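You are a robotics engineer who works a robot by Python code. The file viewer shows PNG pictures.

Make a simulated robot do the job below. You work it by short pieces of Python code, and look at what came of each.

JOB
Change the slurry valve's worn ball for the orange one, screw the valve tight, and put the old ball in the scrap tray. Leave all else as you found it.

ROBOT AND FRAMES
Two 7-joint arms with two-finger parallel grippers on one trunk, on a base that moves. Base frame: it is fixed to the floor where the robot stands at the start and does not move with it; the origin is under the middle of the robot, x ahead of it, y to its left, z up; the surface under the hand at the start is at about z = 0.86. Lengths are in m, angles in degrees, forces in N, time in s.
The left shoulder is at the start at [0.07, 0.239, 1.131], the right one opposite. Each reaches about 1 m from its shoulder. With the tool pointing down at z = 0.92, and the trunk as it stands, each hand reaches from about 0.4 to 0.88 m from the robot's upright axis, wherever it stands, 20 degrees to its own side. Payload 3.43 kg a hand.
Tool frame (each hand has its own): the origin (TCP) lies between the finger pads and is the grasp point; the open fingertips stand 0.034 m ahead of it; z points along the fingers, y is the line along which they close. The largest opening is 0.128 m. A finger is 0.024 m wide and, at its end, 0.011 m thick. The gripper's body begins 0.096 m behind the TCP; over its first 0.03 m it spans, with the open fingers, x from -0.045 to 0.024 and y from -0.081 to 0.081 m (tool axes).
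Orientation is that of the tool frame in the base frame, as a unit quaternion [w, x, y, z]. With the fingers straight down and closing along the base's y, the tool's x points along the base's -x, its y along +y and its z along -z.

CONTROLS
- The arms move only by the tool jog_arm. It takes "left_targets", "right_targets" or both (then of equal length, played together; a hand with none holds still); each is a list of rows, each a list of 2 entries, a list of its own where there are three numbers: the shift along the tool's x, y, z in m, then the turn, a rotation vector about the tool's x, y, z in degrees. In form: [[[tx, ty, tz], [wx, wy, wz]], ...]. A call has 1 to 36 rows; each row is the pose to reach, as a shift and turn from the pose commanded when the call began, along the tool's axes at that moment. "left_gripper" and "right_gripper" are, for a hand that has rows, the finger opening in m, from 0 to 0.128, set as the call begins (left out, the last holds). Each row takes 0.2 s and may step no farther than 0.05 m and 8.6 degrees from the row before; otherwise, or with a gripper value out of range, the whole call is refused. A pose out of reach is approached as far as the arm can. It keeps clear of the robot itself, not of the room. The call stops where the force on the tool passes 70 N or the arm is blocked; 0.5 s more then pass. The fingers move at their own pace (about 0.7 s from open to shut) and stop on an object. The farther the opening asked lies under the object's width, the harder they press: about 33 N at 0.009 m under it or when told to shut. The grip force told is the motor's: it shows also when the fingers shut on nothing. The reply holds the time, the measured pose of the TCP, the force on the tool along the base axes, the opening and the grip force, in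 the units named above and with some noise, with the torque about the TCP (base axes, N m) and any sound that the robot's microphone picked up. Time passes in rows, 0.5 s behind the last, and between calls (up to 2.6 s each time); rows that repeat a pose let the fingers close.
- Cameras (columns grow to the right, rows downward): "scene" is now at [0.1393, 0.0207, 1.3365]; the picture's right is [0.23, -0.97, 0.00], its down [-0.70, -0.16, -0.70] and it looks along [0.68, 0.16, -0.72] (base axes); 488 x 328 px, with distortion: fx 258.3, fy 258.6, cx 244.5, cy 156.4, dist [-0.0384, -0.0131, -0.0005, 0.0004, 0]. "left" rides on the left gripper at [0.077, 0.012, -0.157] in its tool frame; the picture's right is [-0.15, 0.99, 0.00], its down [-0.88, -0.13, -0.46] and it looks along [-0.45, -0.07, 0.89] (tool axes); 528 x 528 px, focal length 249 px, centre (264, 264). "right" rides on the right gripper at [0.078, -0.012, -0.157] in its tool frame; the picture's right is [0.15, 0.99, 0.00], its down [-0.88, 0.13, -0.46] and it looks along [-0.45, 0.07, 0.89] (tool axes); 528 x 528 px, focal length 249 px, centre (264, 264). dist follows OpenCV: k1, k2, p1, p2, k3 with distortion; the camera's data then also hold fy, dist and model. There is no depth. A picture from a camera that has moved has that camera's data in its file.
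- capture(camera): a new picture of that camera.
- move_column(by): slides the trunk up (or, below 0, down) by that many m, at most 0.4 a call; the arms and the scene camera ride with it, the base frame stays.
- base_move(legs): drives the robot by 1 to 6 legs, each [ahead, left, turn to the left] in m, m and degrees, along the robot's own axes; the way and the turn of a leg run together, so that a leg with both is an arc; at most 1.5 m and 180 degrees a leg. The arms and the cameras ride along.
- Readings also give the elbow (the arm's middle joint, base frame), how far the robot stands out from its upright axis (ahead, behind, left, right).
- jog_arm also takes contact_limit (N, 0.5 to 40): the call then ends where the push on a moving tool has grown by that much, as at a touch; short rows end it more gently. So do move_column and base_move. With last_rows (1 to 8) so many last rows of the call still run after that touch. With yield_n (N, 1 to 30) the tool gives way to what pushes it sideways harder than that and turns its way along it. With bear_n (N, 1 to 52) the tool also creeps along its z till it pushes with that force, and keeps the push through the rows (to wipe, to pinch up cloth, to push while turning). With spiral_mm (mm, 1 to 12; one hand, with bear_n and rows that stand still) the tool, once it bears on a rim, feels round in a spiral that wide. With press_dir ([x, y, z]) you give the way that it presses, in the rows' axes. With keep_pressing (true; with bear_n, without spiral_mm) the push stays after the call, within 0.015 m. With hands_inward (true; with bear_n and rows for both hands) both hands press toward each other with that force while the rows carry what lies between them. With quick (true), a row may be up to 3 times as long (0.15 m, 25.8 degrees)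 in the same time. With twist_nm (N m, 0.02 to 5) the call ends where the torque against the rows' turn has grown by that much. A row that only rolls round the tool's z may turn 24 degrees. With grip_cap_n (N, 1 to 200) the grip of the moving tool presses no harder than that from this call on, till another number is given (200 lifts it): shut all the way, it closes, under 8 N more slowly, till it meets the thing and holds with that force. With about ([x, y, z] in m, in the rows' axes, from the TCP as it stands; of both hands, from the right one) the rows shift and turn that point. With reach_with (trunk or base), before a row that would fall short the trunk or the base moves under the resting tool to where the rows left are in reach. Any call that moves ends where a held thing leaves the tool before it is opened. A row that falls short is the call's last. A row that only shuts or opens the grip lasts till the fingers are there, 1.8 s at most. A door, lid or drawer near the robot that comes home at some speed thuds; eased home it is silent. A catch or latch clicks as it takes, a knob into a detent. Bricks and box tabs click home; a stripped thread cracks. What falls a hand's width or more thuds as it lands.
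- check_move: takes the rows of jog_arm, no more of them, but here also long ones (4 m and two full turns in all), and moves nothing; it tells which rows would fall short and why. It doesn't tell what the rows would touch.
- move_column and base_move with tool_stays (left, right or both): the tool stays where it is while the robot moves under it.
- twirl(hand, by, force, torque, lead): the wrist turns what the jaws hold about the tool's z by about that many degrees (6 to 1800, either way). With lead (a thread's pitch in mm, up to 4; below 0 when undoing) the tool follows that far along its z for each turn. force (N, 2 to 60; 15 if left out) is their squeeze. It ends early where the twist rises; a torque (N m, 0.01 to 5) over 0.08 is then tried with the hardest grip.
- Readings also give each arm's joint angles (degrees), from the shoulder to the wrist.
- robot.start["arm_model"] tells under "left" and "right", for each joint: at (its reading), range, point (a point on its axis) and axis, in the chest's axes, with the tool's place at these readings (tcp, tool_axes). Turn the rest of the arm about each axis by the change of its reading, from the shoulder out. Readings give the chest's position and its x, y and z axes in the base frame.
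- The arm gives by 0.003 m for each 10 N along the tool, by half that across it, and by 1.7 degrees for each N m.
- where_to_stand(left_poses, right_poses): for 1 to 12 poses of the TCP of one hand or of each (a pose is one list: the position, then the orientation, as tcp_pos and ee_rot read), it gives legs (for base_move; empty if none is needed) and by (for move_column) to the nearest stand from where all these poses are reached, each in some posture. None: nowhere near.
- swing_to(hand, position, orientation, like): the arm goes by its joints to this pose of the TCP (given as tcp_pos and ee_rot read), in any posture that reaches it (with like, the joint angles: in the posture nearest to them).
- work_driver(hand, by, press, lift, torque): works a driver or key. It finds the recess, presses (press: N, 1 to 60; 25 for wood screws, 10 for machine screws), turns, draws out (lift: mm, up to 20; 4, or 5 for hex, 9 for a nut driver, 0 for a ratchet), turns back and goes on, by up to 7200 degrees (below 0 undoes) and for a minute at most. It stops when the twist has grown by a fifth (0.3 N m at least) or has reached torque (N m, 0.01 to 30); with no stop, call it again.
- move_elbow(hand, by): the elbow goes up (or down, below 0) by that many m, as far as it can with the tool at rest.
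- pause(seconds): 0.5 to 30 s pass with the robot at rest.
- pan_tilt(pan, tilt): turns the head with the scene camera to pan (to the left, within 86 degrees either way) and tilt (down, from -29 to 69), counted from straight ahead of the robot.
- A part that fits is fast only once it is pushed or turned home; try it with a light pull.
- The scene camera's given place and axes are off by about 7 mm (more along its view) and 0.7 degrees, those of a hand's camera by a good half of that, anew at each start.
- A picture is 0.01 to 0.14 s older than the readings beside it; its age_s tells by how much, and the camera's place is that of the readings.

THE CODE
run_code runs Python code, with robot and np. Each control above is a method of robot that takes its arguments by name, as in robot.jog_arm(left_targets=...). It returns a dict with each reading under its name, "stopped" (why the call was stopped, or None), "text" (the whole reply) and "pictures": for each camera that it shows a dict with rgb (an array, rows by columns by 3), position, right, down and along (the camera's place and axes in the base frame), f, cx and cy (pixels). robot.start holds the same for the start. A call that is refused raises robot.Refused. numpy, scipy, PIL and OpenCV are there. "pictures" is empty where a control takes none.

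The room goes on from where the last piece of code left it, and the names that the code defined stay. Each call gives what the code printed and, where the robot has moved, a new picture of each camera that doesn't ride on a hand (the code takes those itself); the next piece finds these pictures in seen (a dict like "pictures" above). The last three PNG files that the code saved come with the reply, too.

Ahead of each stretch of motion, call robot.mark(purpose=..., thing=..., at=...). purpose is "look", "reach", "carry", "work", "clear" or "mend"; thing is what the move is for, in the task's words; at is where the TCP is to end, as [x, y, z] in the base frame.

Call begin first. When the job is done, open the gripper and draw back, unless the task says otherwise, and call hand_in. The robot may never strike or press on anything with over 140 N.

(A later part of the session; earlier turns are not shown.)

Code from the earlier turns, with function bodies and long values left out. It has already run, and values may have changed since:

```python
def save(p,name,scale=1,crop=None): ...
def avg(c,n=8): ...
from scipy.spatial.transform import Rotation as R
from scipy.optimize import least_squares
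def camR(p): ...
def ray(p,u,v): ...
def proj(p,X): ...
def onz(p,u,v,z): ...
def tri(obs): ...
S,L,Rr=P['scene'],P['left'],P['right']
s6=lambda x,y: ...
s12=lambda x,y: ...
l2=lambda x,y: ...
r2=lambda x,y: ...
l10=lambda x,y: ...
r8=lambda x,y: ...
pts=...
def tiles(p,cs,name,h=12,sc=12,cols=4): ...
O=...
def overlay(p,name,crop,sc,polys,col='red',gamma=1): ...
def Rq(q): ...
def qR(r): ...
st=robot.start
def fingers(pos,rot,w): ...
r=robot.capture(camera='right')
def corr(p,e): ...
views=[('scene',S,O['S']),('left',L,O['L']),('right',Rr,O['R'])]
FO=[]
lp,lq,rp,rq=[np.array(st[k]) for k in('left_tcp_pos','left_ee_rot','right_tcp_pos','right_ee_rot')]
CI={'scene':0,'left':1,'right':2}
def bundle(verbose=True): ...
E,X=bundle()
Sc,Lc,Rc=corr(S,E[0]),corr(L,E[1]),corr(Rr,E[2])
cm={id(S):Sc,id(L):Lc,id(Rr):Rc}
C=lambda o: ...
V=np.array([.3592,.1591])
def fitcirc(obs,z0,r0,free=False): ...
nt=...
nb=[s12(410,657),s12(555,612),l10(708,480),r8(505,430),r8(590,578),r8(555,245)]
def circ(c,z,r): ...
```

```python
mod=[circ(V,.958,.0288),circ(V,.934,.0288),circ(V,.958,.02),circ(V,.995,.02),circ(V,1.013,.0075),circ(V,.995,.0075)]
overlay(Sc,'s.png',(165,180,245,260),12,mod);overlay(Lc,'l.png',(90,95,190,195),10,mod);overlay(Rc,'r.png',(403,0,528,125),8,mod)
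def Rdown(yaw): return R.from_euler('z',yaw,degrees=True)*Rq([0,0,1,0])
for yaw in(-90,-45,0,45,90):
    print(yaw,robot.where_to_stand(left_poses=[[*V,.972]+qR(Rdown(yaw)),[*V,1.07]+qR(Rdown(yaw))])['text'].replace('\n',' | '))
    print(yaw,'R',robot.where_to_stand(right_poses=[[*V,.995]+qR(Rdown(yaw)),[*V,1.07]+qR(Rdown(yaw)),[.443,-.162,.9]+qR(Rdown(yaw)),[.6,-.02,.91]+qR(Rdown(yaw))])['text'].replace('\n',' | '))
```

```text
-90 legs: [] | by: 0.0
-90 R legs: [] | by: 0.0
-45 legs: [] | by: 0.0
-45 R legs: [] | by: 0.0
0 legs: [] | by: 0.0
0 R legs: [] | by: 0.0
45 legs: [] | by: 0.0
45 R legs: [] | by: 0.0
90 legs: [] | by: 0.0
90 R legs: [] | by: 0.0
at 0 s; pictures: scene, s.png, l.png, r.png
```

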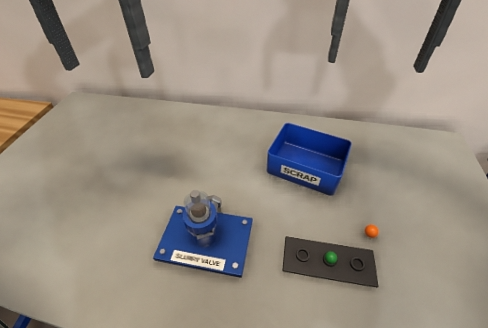

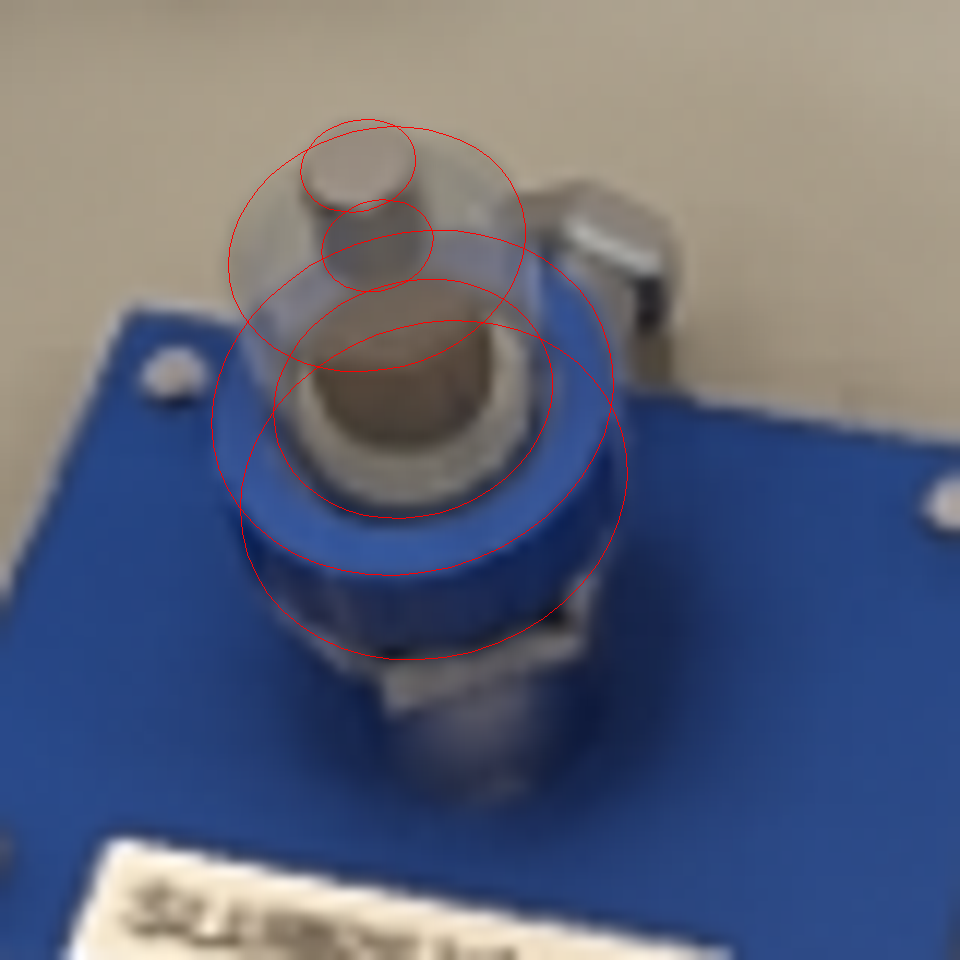

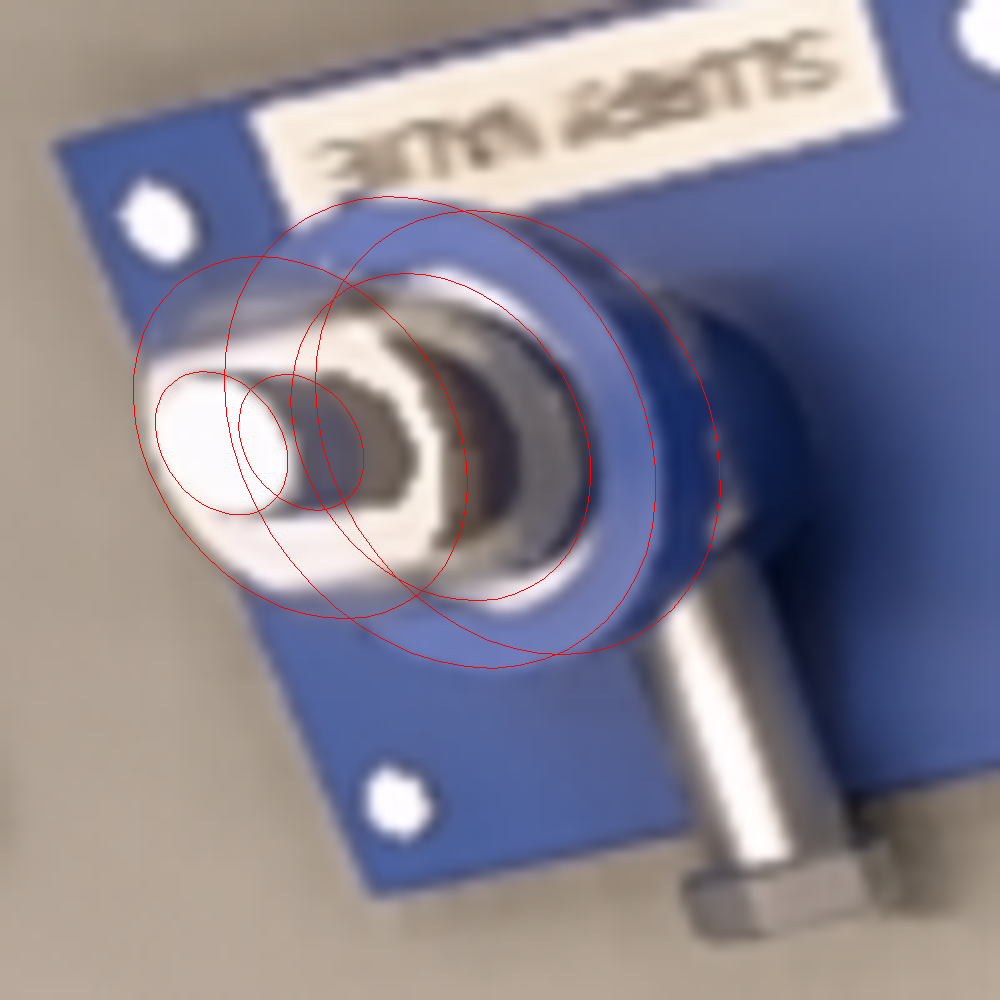

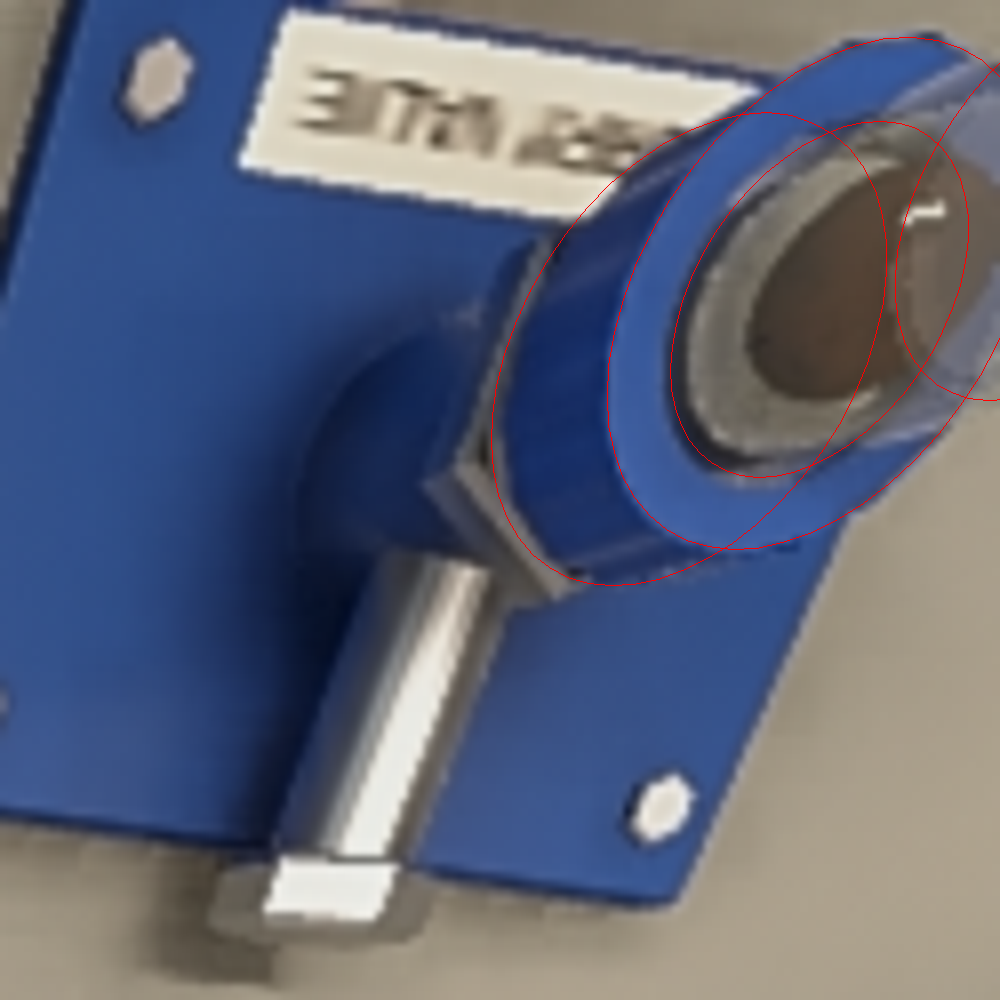

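```python
from scipy.spatial.transform import Slerp
last=dict(robot.start)
def upd(r,show=True):
    last.update({k:v for k,v in r.items() if k!='pictures'})
    if show: print(r['text'])
    return r
def pose(h): return np.array(last[h+'_tcp_pos']),Rq(last[h+'_ee_rot'])
def curve(pts,rad):
    pts=[np.array(p,float) for p in pts];out=[pts[0]]
    for i in range(1,len(pts)-1):
        a,b,c=pts[i-1],pts[i],pts[i+1]
        la,lc=np.linalg.norm(b-a),np.linalg.norm(c-b)
        p=b+(a-b)/la*min(rad,la*(.9 if i==1 else .5));q=b+(c-b)/lc*min(rad,lc*(.9 if i==len(pts)-2 else .5))
        out+=[(1-t)**2*p+2*t*(1-t)*b+t*t*q for t in np.linspace(0,1,15)]
    out.append(pts[-1]);out=np.array(out)
    s=np.r_[0,np.cumsum(np.linalg.norm(np.diff(out,axis=0),axis=1)+1e-9)]
    return out,s
def plan(h,wps,rot=None,step=.04,n=None,rad=.05,rs=(0,1),start=None):
    p0,r0=start or pose(h);rot=r0 if rot is None else rot
    c,s=curve([p0]+list(wps),rad);rv=(r0.inv()*rot).as_rotvec(degrees=True)
    def mk(n):
        t=np.arange(1,n+1)/n;u=.35*t+.65*(t*t*(3-2*t))
        Pn=np.array([np.interp(u*s[-1],s,c[:,k]) for k in range(3)]).T
        w=np.clip((u-rs[0])/(rs[1]-rs[0]),0,1)
        return r0.inv().apply(Pn-p0),w[:,None]*rv
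    if n is None:
        n=2
        while True:
            a,b=mk(n)
            if np.linalg.norm(np.diff(np.r_[[[0,0,0]],a],axis=0),axis=1).max()<=step and np.linalg.norm(np.diff(np.r_[[[0,0,0]],b],axis=0),axis=1).max()<=8:break
            n+=1
    a,b=mk(n);return [[x.tolist(),y.tolist()] for x,y in zip(a,b)]
tgt=[*V,1.065]
rows=plan('left',[[V[0],V[1],1.11],tgt],Rdown(-40))
ck=robot.check_move(left_targets=rows);print(len(rows),ck)
```

```text
8 {'stopped': None, 'text': 'every row is in reach', 'every row is in reach': '', 'pictures': {}}
at 0 s; pictures: scene
```

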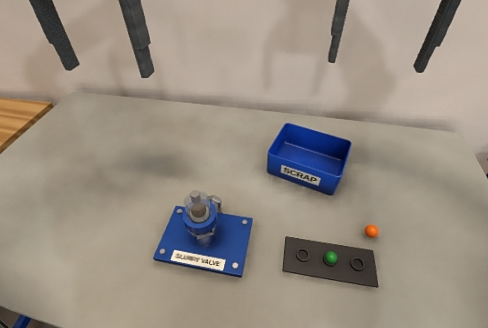

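```python
robot.mark(purpose='reach',thing="slurry valve's cap",at=[float(V[0]),float(V[1]),.974])
r=upd(robot.jog_arm(left_targets=rows,left_gripper=.08))
L1=avg('left',4);S1=avg('scene',4);st1=dict(last)
overlay(corr(L1,E[1]),'l.png',(130,130,400,400),4,mod+[circ(X[k],X[k][2],.005) for k in X if k[:2]=='b_']+fingers(last['left_tcp_pos'],last['left_ee_rot'],last['left_width']))
overlay(corr(S1,E[0]),'s.png',(130,120,270,280),7,mod+[circ(X[k],X[k][2],.005) for k in X if k[:2]=='b_']+fingers(last['left_tcp_pos'],last['left_ee_rot'],last['left_width']))
T=Rq(last['left_ee_rot']);print(T.inv().apply(L1['position']-last['left_tcp_pos']))
```

```text
time_s: 2.9
left_tcp_pos: [0.3577, 0.1589, 1.0666]
left_ee_rot: [0.002, 0.341, 0.94, -0.001]
left_force: [-0.6, 0.6, -0.7]
left_ft_torque: [0.03, 0.02, 0.0]
left_width: 0.0796
left_grip_force: 0.1
left_joint angles: [-36.6, 142.9, 63.8, 138.8, 125.9, -68.2, 44.8]
left_elbow: [0.2961, 0.4782, 1.4114]
right_tcp_pos: [0.5839, -0.0916, 1.1817]
right_ee_rot: [-0.001, 0.0, 1.0, -0.001]
right_force: [0.2, 0.2, 0.3]
right_ft_torque: [0.0, 0.01, 0.0]
right_width: 0.1282
right_grip_force: 0.1
right_joint angles: [108.1, 21.4, -71.4, 86.8, -73.0, 115.2, -108.0]
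right_elbow: [0.4578, -0.3666, 1.267]
left joints allow a turn about the tool's z of: [230.0, -130.0]
trunk travel left (down, up): [-0.611, 0.329]
robot x, y, heading: [0.0013, -0.0021, 0.1]
stands out: [0.635, 0.299, 0.556, 0.448]
chest position: [0.0046, 0.0008, 1.1301]
chest axes: [[1.0, 0.0, -0.0037], [0.0, 1.0, -0.0004], [0.0037, 0.0004, 1.0]]
head pan, tilt: [13.1, 45.5]
[ 0.07799782  0.01222627 -0.15695438]
at 3 s; pictures: scene, l.png, s.png
```

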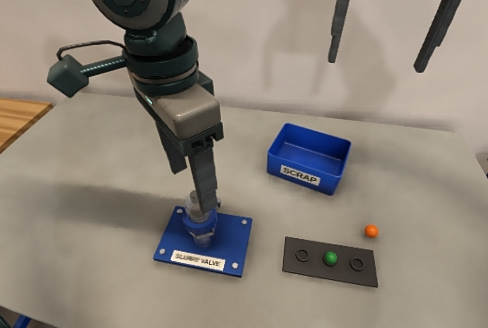

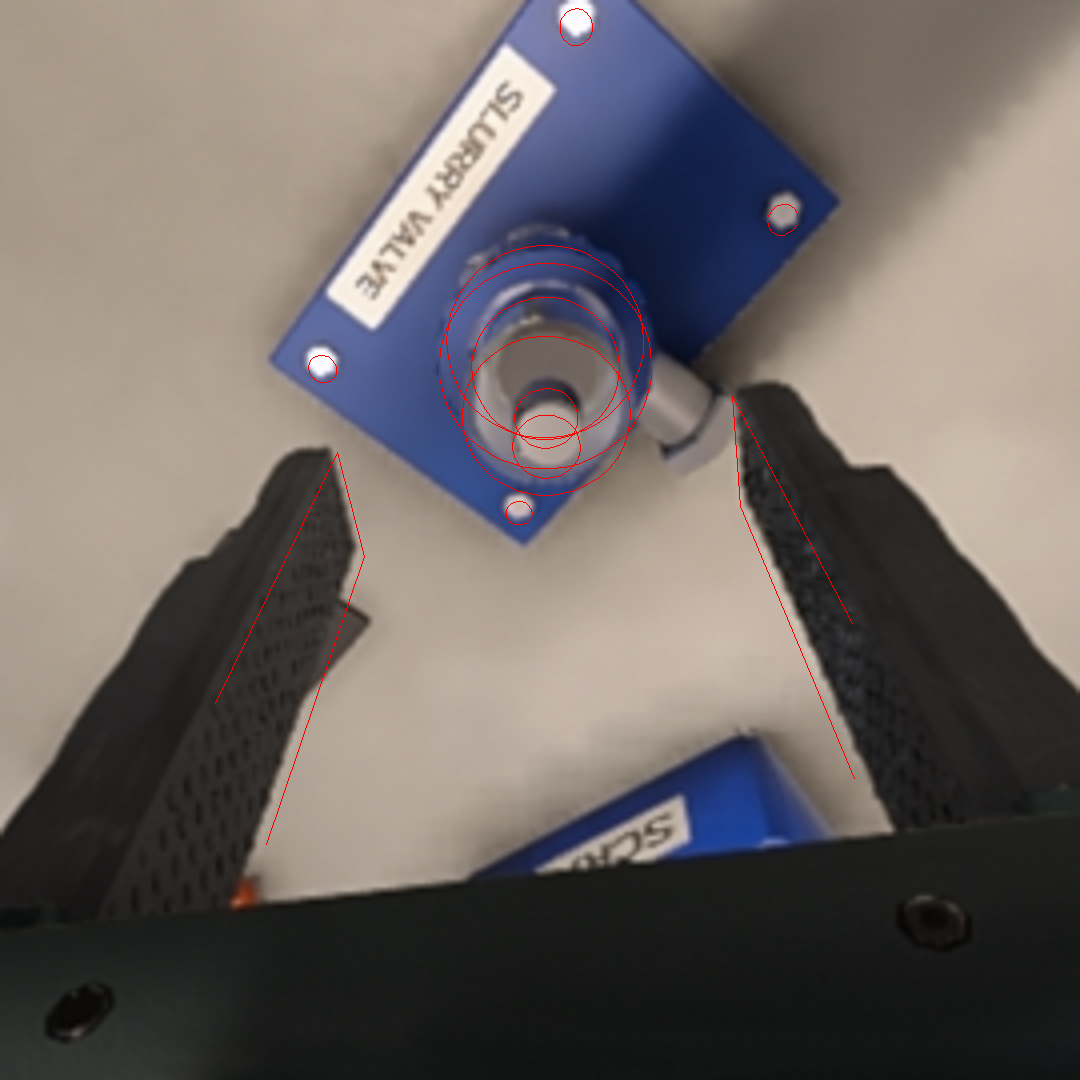

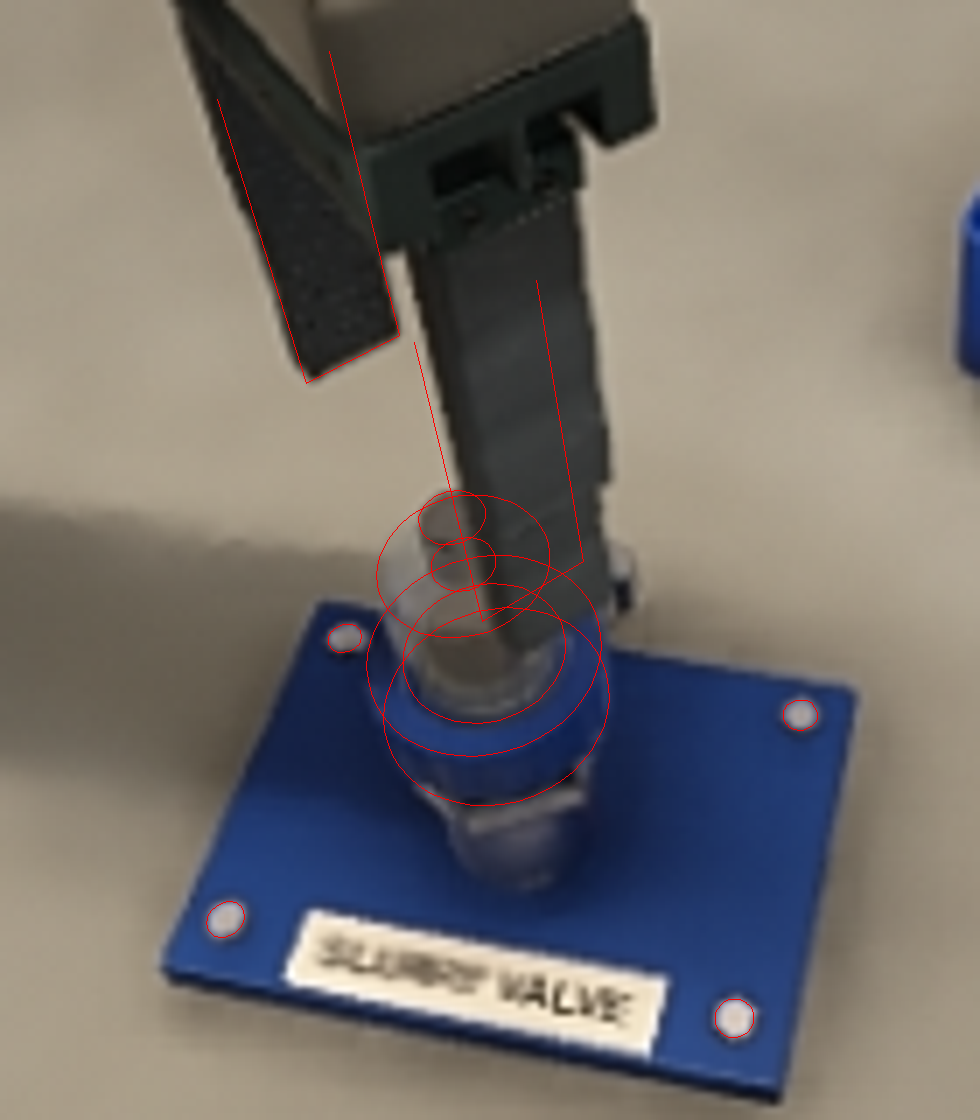

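```python
MNT={}
for h,p in(('left',L),('right',Rr)):
    T=Rq(st[h+'_ee_rot']);MNT[h]=(T.inv().apply(p['position']-st[h+'_tcp_pos']),T.inv().as_matrix()@camR(p))
def rigid(p,h,s=None):
    s=s or last;T=Rq(s[h+'_ee_rot']);q=dict(p)
    q['position']=np.array(s[h+'_tcp_pos'])+T.apply(MNT[h][0]);q['right'],q['down'],q['along']=(T.as_matrix()@MNT[h][1]).T
    return q
L1r=rigid(L1,'left',st1)
o={k:(130+u/4,130+v/4) for k,(u,v) in {'b_nl':(577,15),'b_fl':(784,210),'b_nr':(321,362),'b_fr':(519,507),'stud':(547,432)}.items()}
views.append(('left',L1r,o))
lp,lq=np.array(st1['left_tcp_pos']),st1['left_ee_rot']
for sx,sy,u,v in[(1,-1,328,447),(-1,-1,356,547),(1,1,735,388)]: FO.append(('left',L1r,lp,lq,.0796,sx,sy,130+u/4,130+v/4))
for sx,sy,u,v in[(1,1,310,380),(-1,1,399,335)]: FO.append(('scene',S1,lp,lq,.0796,sx,sy,130+u/7,120+v/7))
E,X=bundle()
V=(np.mean([X[k][:2] for k in X if k[:2]=='b_'],0)+X['stud'][:2])/2;print(V)
tiles(L1,list(o.values()),'t.png',h=12,sc=10,cols=5)
def model(V,dz=0):return [circ(V,.958+dz,.0288),circ(V,.935+dz,.0288),circ(V,.958+dz,.02),circ(V,.995+dz,.02),circ(V,1.013+dz,.0075)]
overlay(corr(L1r,E[1]),'l.png',(200,160,330,290),8,model(V)+fingers(lp,lq,.0796),gamma=.6)
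```

```text
scene 0.3
left 0.56
right 0.43
left 0.36
f left [ 0.  -0.6]
f left [ 0.  -0.2]
f left [-0.3 -0.2]
f left [-0.7 -0.4]
f right [0.1 0.2]
f right [-0.2  0.3]
f right [-0.3 -0.3]
f right [-0.4 -0.3]
f scene [ 0.1 -0.2]
f scene [-0.1 -0.2]
f scene [-0.1  0.1]
f scene [-0.   0.1]
f scene [-0.1 -0.1]
f scene [-0.1 -0.5]
f left [-0. -0.]
f left [-0.3  0.1]
f left [0.5 0.1]
f scene [-0.2 -0.3]
f scene [-0.1 -0.4]
cost 13.407659372566469 E [[-6.8 -5.1 -2.9]
 [-0.2 -3.7  3.7]
 [-5.  -3.8  0.1]] [[ 0.51 -0.09  0.32]
 [ 0.36 -0.29  0.11]
 [ 0.28  0.29 -0.1 ]] [-0.0011961   0.00092339 -0.00056401]
b_fl [0.4014 0.2315 0.8753]
b_fr [0.4068 0.0912 0.8753]
b_nl [0.3113 0.2283 0.8753]
b_nr [0.3167 0.0879 0.8754]
green [ 0.3679 -0.0806  0.8781]
m_fl [0.3997 0.0053 0.8643]
m_fr [ 0.4057 -0.1637  0.8642]
m_nl [0.3307 0.003  0.8641]
orange [ 0.4422 -0.1619  0.8734]
p_fl [0.4155 0.2469 0.871 ]
p_fr [0.4225 0.0767 0.8686]
stud [0.3592 0.16   1.0129]
[0.35911774 0.1598604 ]
at 3 s; pictures: t.png, l.png
```

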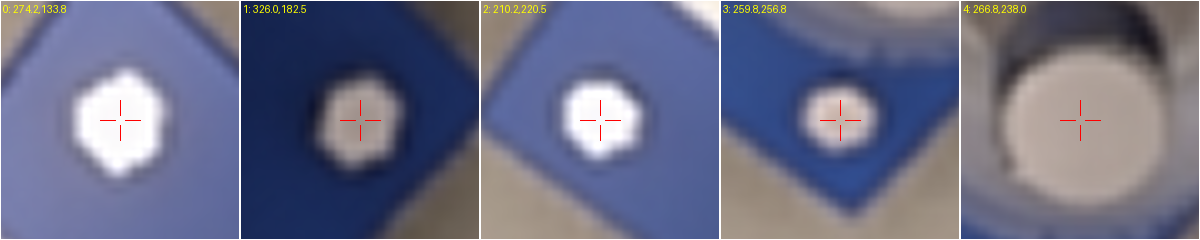

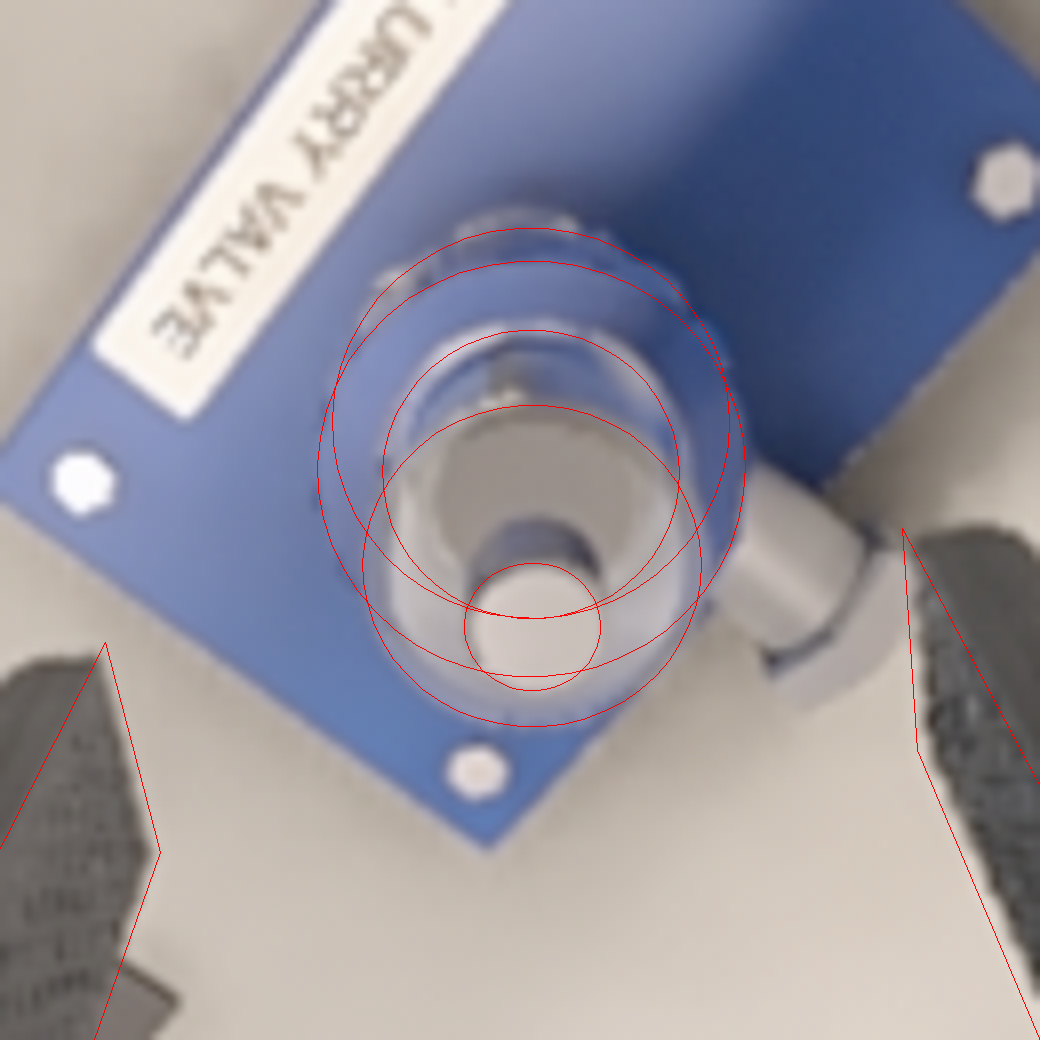

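```python
V=np.array([.3592,.1600])
rows=plan('left',[[*V,.973]],Rdown(-40),step=.025)
print(robot.check_move(left_targets=rows)['text'])
r=upd(robot.jog_arm(left_targets=rows,left_gripper=.07))
def look(h='left',dz=0,crop=(160,130,380,350),sc=5):
    global Hn,Sn
    Hn=corr(rigid(avg(h,3),h),E[CI[h]]);Sn=corr(avg('scene',3),E[0])
    F=fingers(last[h+'_tcp_pos'],last[h+'_ee_rot'],last[h+'_width'])
    overlay(Hn,'h.png',crop,sc,model(V,dz)[:1]+model(V,dz)[-1:]+F,gamma=.7)
    overlay(Sn,'s.png',(150,150,260,270),8,model(V,dz)[1:2],gamma=.7)
look()
```

```text
every row is in reach
time_s: 4.7
left_tcp_pos: [0.3594, 0.1607, 0.9746]
left_ee_rot: [-0.002, 0.345, 0.939, -0.002]
left_force: [1.0, 0.3, 0.4]
left_ft_torque: [0.01, -0.01, -0.01]
left_width: 0.0696
left_grip_force: 0.0
left_joint angles: [-48.7, 144.8, 59.6, 144.4, 108.0, -62.0, 55.3]
left_elbow: [0.3554, 0.4658, 1.3583]
right_tcp_pos: [0.5839, -0.0916, 1.1817]
right_ee_rot: [-0.001, 0.0, 1.0, -0.001]
right_force: [0.1, 0.2, 0.2]
right_ft_torque: [0.02, -0.01, -0.01]
right_width: 0.1282
right_grip_force: 0.2
right_joint angles: [108.1, 21.4, -71.4, 86.8, -73.0, 115.2, -108.0]
right_elbow: [0.4573, -0.3666, 1.2672]
left joints allow a turn about the tool's z of: [230.0, -110.0]
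trunk travel left (down, up): [-0.611, 0.329]
robot x, y, heading: [0.0013, -0.0021, 0.1]
stands out: [0.635, 0.299, 0.546, 0.448]
chest position: [0.0041, -0.0001, 1.131]
chest axes: [[1.0, 0.0, -0.0039], [0.0, 1.0, -0.0004], [0.0039, 0.0004, 1.0]]
head pan, tilt: [13.1, 45.5]
at 5 s; pictures: scene, h.png, s.png
```

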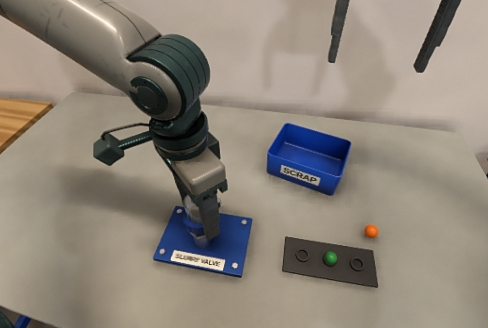

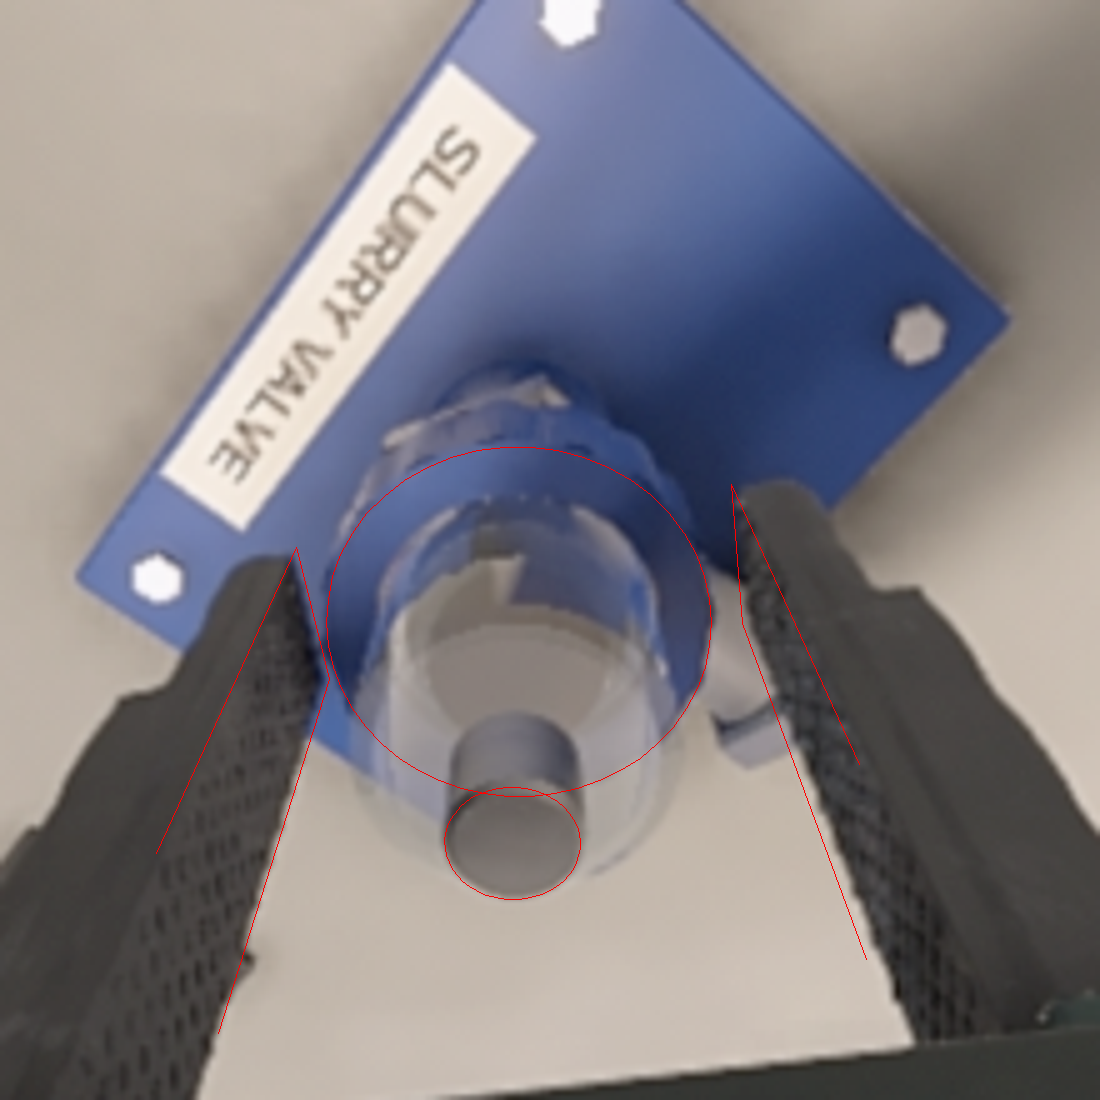

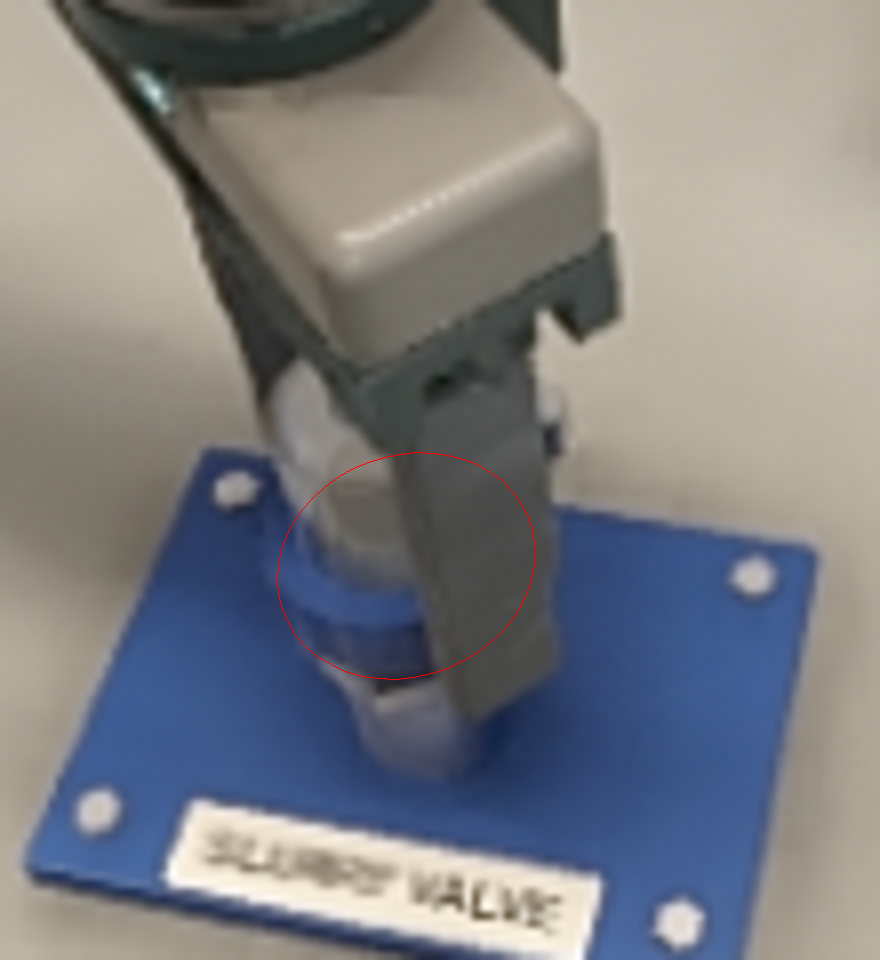

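```python
L_tight=Hn;st_tight=dict(last)
robot.mark(purpose='work',thing="slurry valve's cap",at=[float(V[0]),float(V[1]),.982])
r=upd(robot.twirl(hand='left',by=-1080,force=30,torque=2.5,lead=-3))
look()
```

```text
time_s: 63.1
left_tcp_pos: [0.3601, 0.1603, 0.9824]
left_ee_rot: [-0.006, -0.028, 1.0, -0.01]
left_force: [-0.1, 0.1, 0.4]
left_mean force: [-0.75, -0.68, -1.77]
left_ft_torque: [-0.03, -0.01, 0.01]
left_width: 0.0719
left_grip_force: 0.0
left_joint angles: [-42.3, 146.6, 52.7, 144.3, 111.0, -55.4, 94.4]
left_elbow: [0.3347, 0.4528, 1.3997]
right_tcp_pos: [0.5839, -0.0915, 1.1817]
right_ee_rot: [-0.001, 0.0, 1.0, -0.001]
right_force: [-0.3, 0.4, 0.0]
right_mean force: [0.12, -0.69, 0.4]
right_ft_torque: [-0.01, -0.01, -0.01]
right_width: 0.1282
right_grip_force: 0.0
right_joint angles: [107.9, 21.5, -71.5, 87.1, -73.1, 115.1, -107.9]
right_elbow: [0.4557, -0.3674, 1.2704]
trunk travel left (down, up): [-0.613, 0.327]
robot x, y, heading: [0.0013, -0.0021, 0.1]
stands out: [0.635, 0.299, 0.537, 0.448]
chest position: [0.0042, 0.0006, 1.1326]
chest axes: [[1.0, 0.0, -0.0038], [0.0, 1.0, -0.0004], [0.0038, 0.0004, 1.0]]
head pan, tilt: [13.1, 45.5]
fingers rolled: -855.0
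strokes: 12
at 63 s; pictures: scene, h.png, s.png
```

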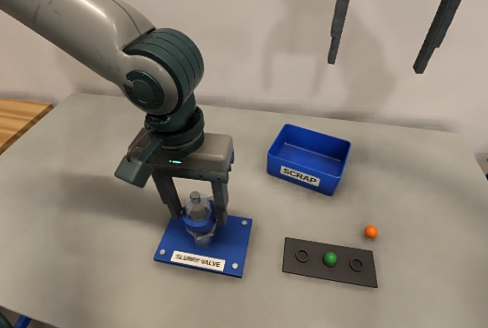

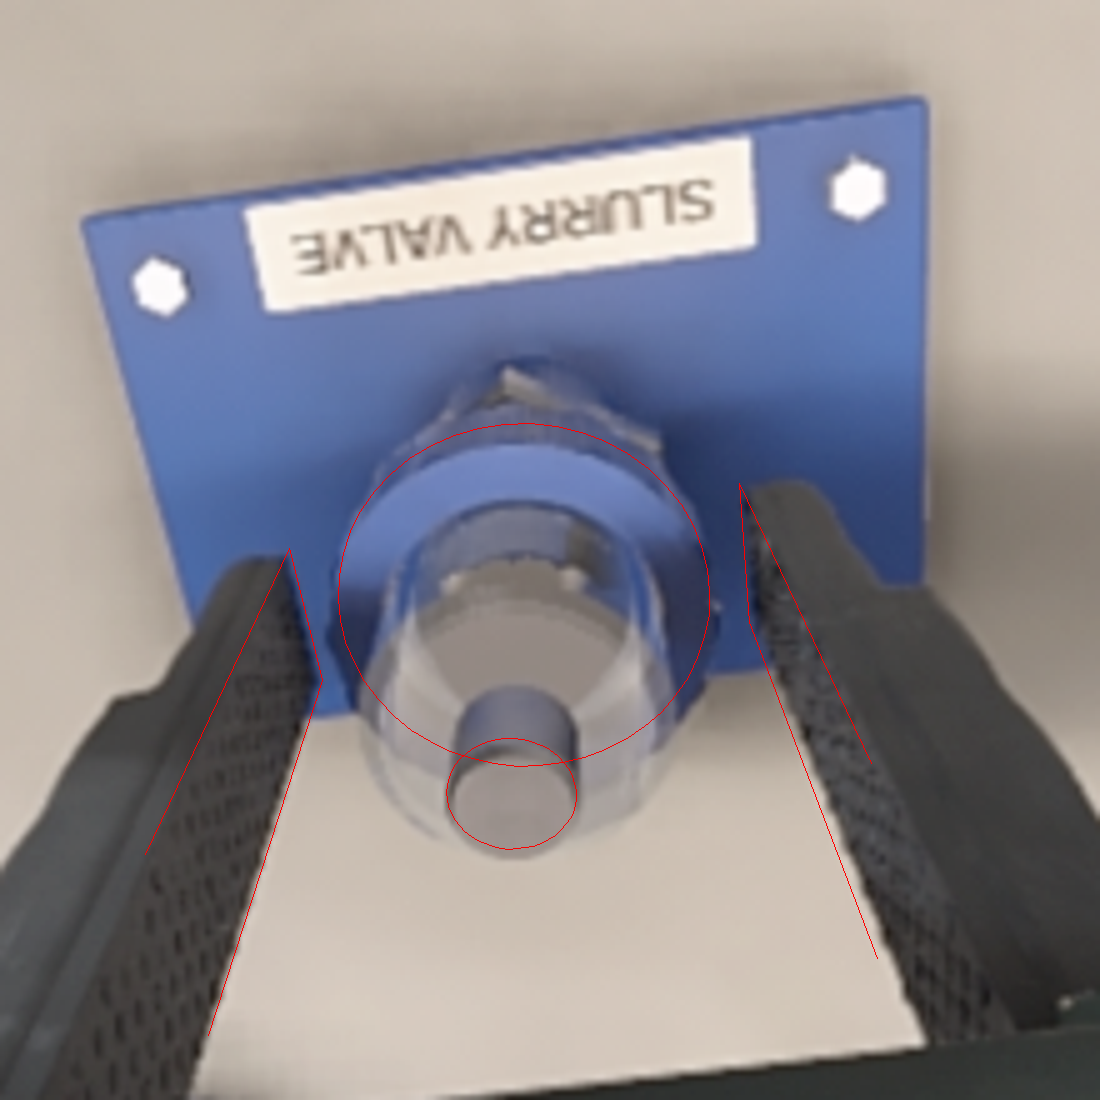

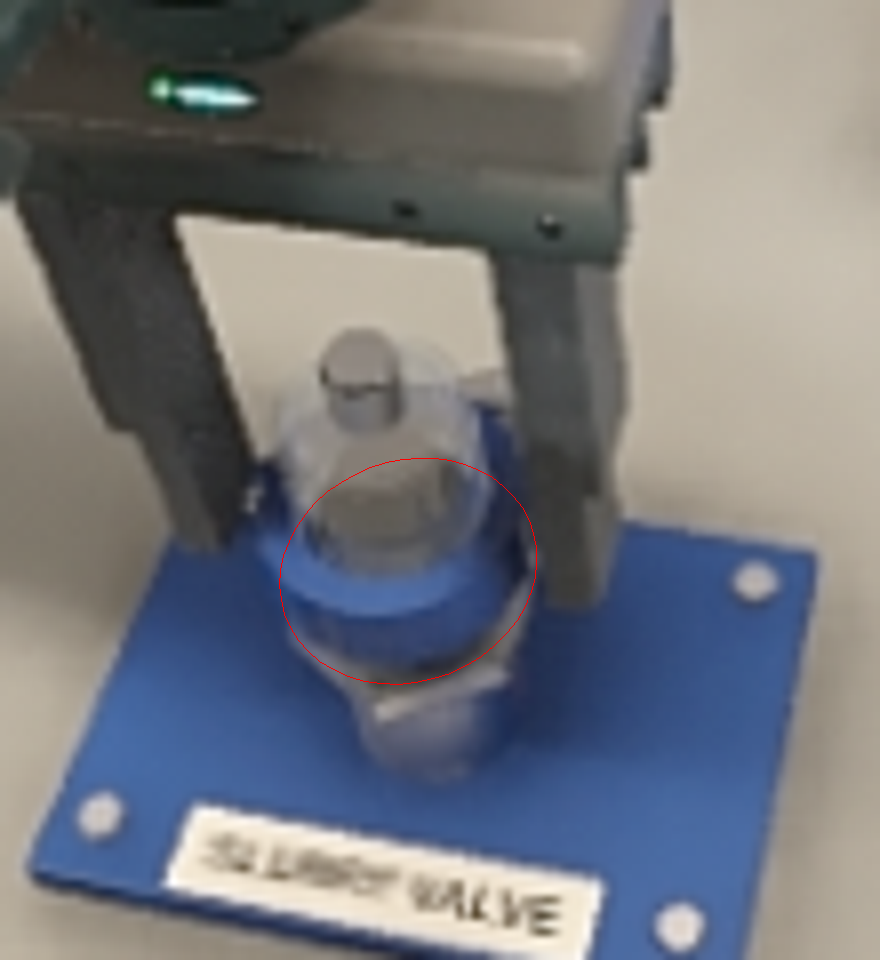

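```python
print({k:v for k,v in r.items() if k in('stopped',) or k not in st})
Hn=corr(rigid(avg('left'),'left'),E[1]);Sn=corr(avg('scene'),E[0]);Rn=corr(rigid(avg('right'),'right'),E[2])
print(tri([(Hn,160+513/5,130+803/5),(Sn,150+358/8,150+358/8)]))
B=[circ(X[k],X[k][2],.005) for k in X if k[:2]=='b_']
m=model(V,.007)[:2]+model(V)[3:]+B
overlay(Sn,'s.png',(160,180,250,270),11,m,gamma=.8);overlay(Hn,'l.png',(170,140,350,320),6,m,gamma=.8);overlay(Rn,'r.png',(393,0,528,125),8,m,gamma=.8)
```

```text
{'stopped': None, 'left_mean force': [-0.75, -0.68, -1.77], 'right_mean force': [0.12, -0.69, 0.4], 'fingers rolled': -855.0, 'strokes': 12}
(array([0.35958214, 0.16015639, 1.013441  ]), [array([-0. , -0.6]), array([ 0.1, -0.2])])
at 63 s; pictures: s.png, l.png, r.png
```

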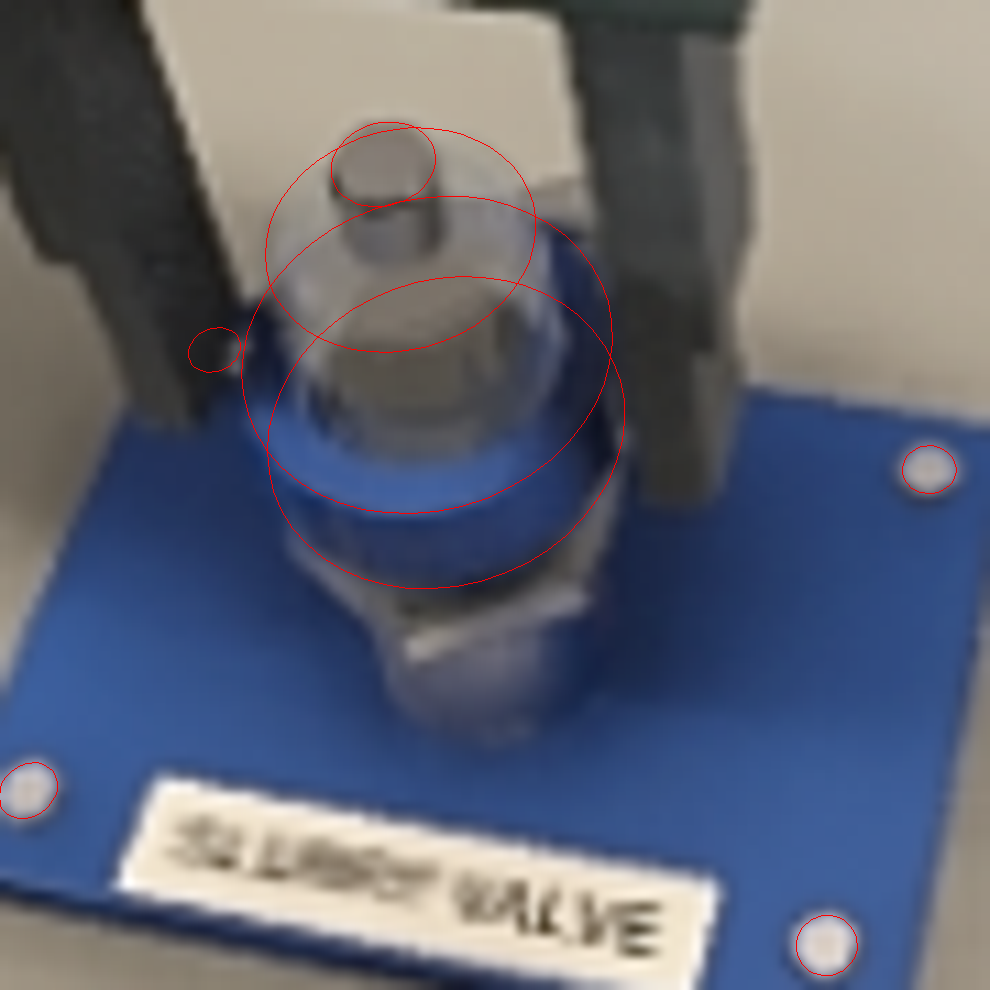

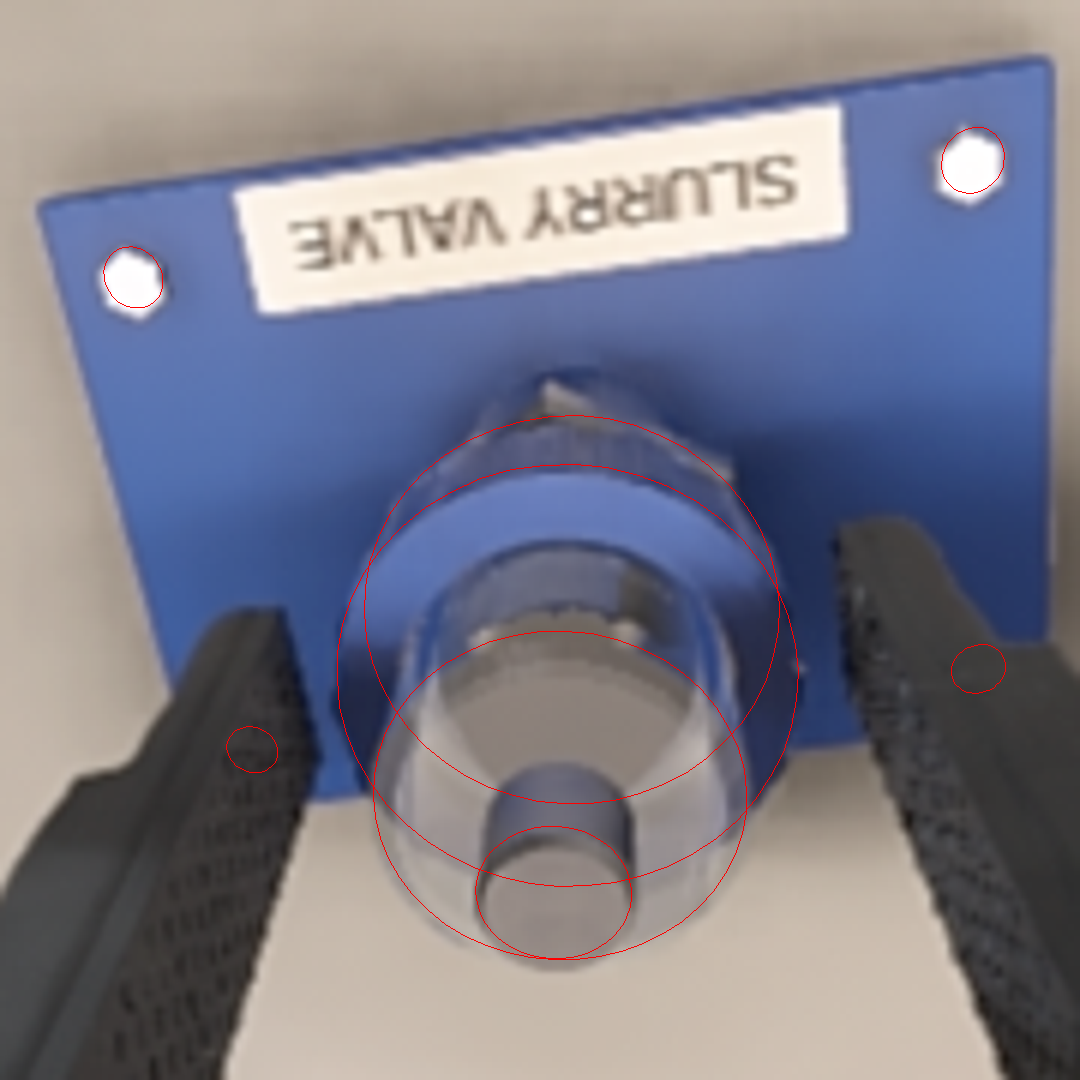

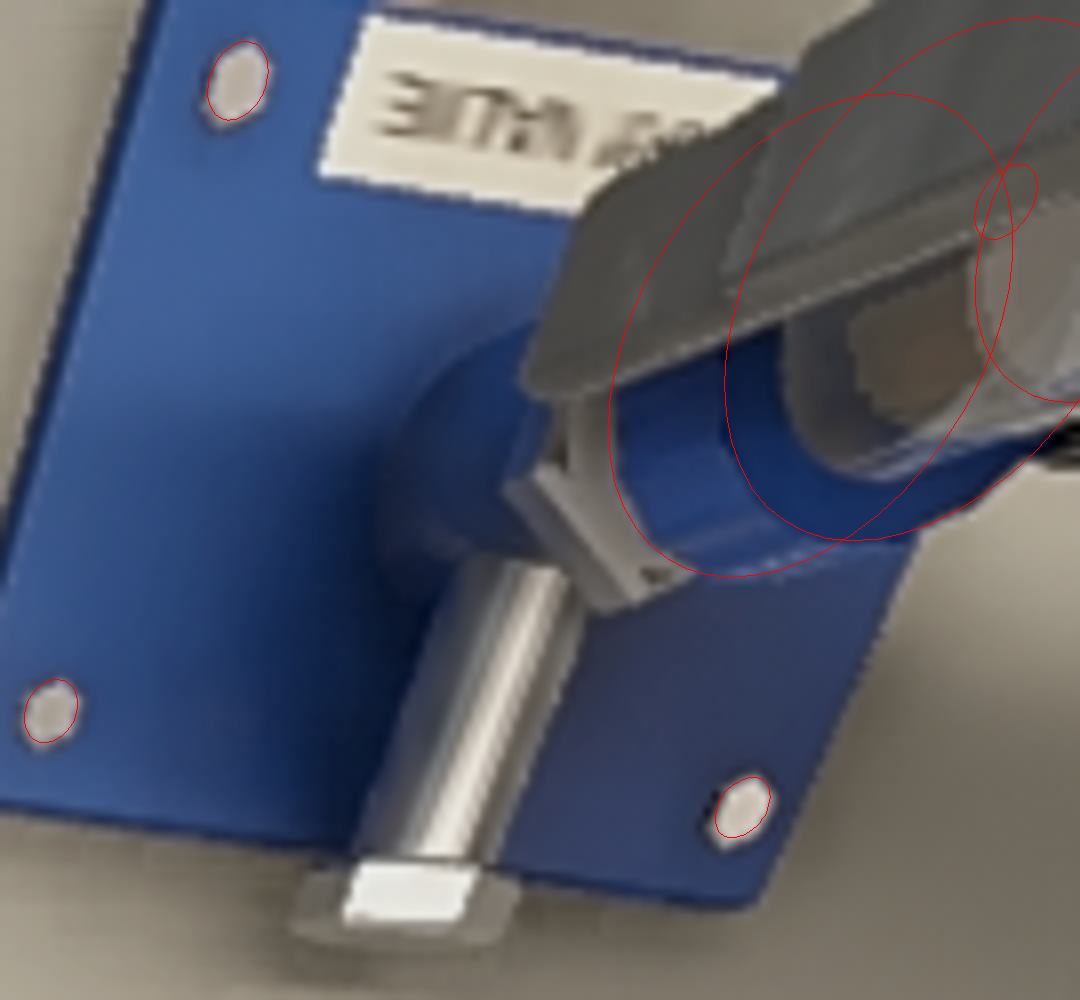

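```python
robot.mark(purpose='work',thing="slurry valve's nut",at=[float(V[0]),float(V[1]),.987])
r=upd(robot.twirl(hand='left',by=-720,force=20,torque=1.0,lead=-3))
look(dz=.01)
```

```text
time_s: 90.6
left_tcp_pos: [0.3602, 0.1609, 0.9827]
left_ee_rot: [-0.012, -0.656, 0.754, -0.008]
left_force: [-1.6, 2.7, 0.0]
left_ft_torque: [0.03, -0.06, -0.09]
left_width: 0.0581
left_grip_force: 18.6
left_joint angles: [-42.3, 146.3, 52.9, 144.4, 110.9, -55.4, 173.3]
left_elbow: [0.3329, 0.4556, 1.395]
right_tcp_pos: [0.5839, -0.0912, 1.1817]
right_ee_rot: [-0.001, 0.0, 1.0, -0.001]
right_force: [0.4, -0.3, 0.2]
right_ft_torque: [0.02, 0.02, 0.01]
right_width: 0.1282
right_grip_force: 0.1
right_joint angles: [107.8, 21.6, -71.5, 87.2, -73.2, 115.0, -107.9]
right_elbow: [0.4568, -0.3645, 1.2692]
trunk travel left (down, up): [-0.615, 0.325]
robot x, y, heading: [0.0014, -0.0021, 0.1]
stands out: [0.635, 0.299, 0.54, 0.448]
chest position: [0.003, 0.0005, 1.1355]
chest axes: [[1.0, 0.0, -0.0037], [0.0, 1.0, -0.0007], [0.0037, 0.0007, 1.0]]
head pan, tilt: [13.1, 45.5]
fingers rolled: -169.0
strokes: 7
stopped: the arm has no room for the strokes
at 91 s; pictures: scene, h.png, s.png
```

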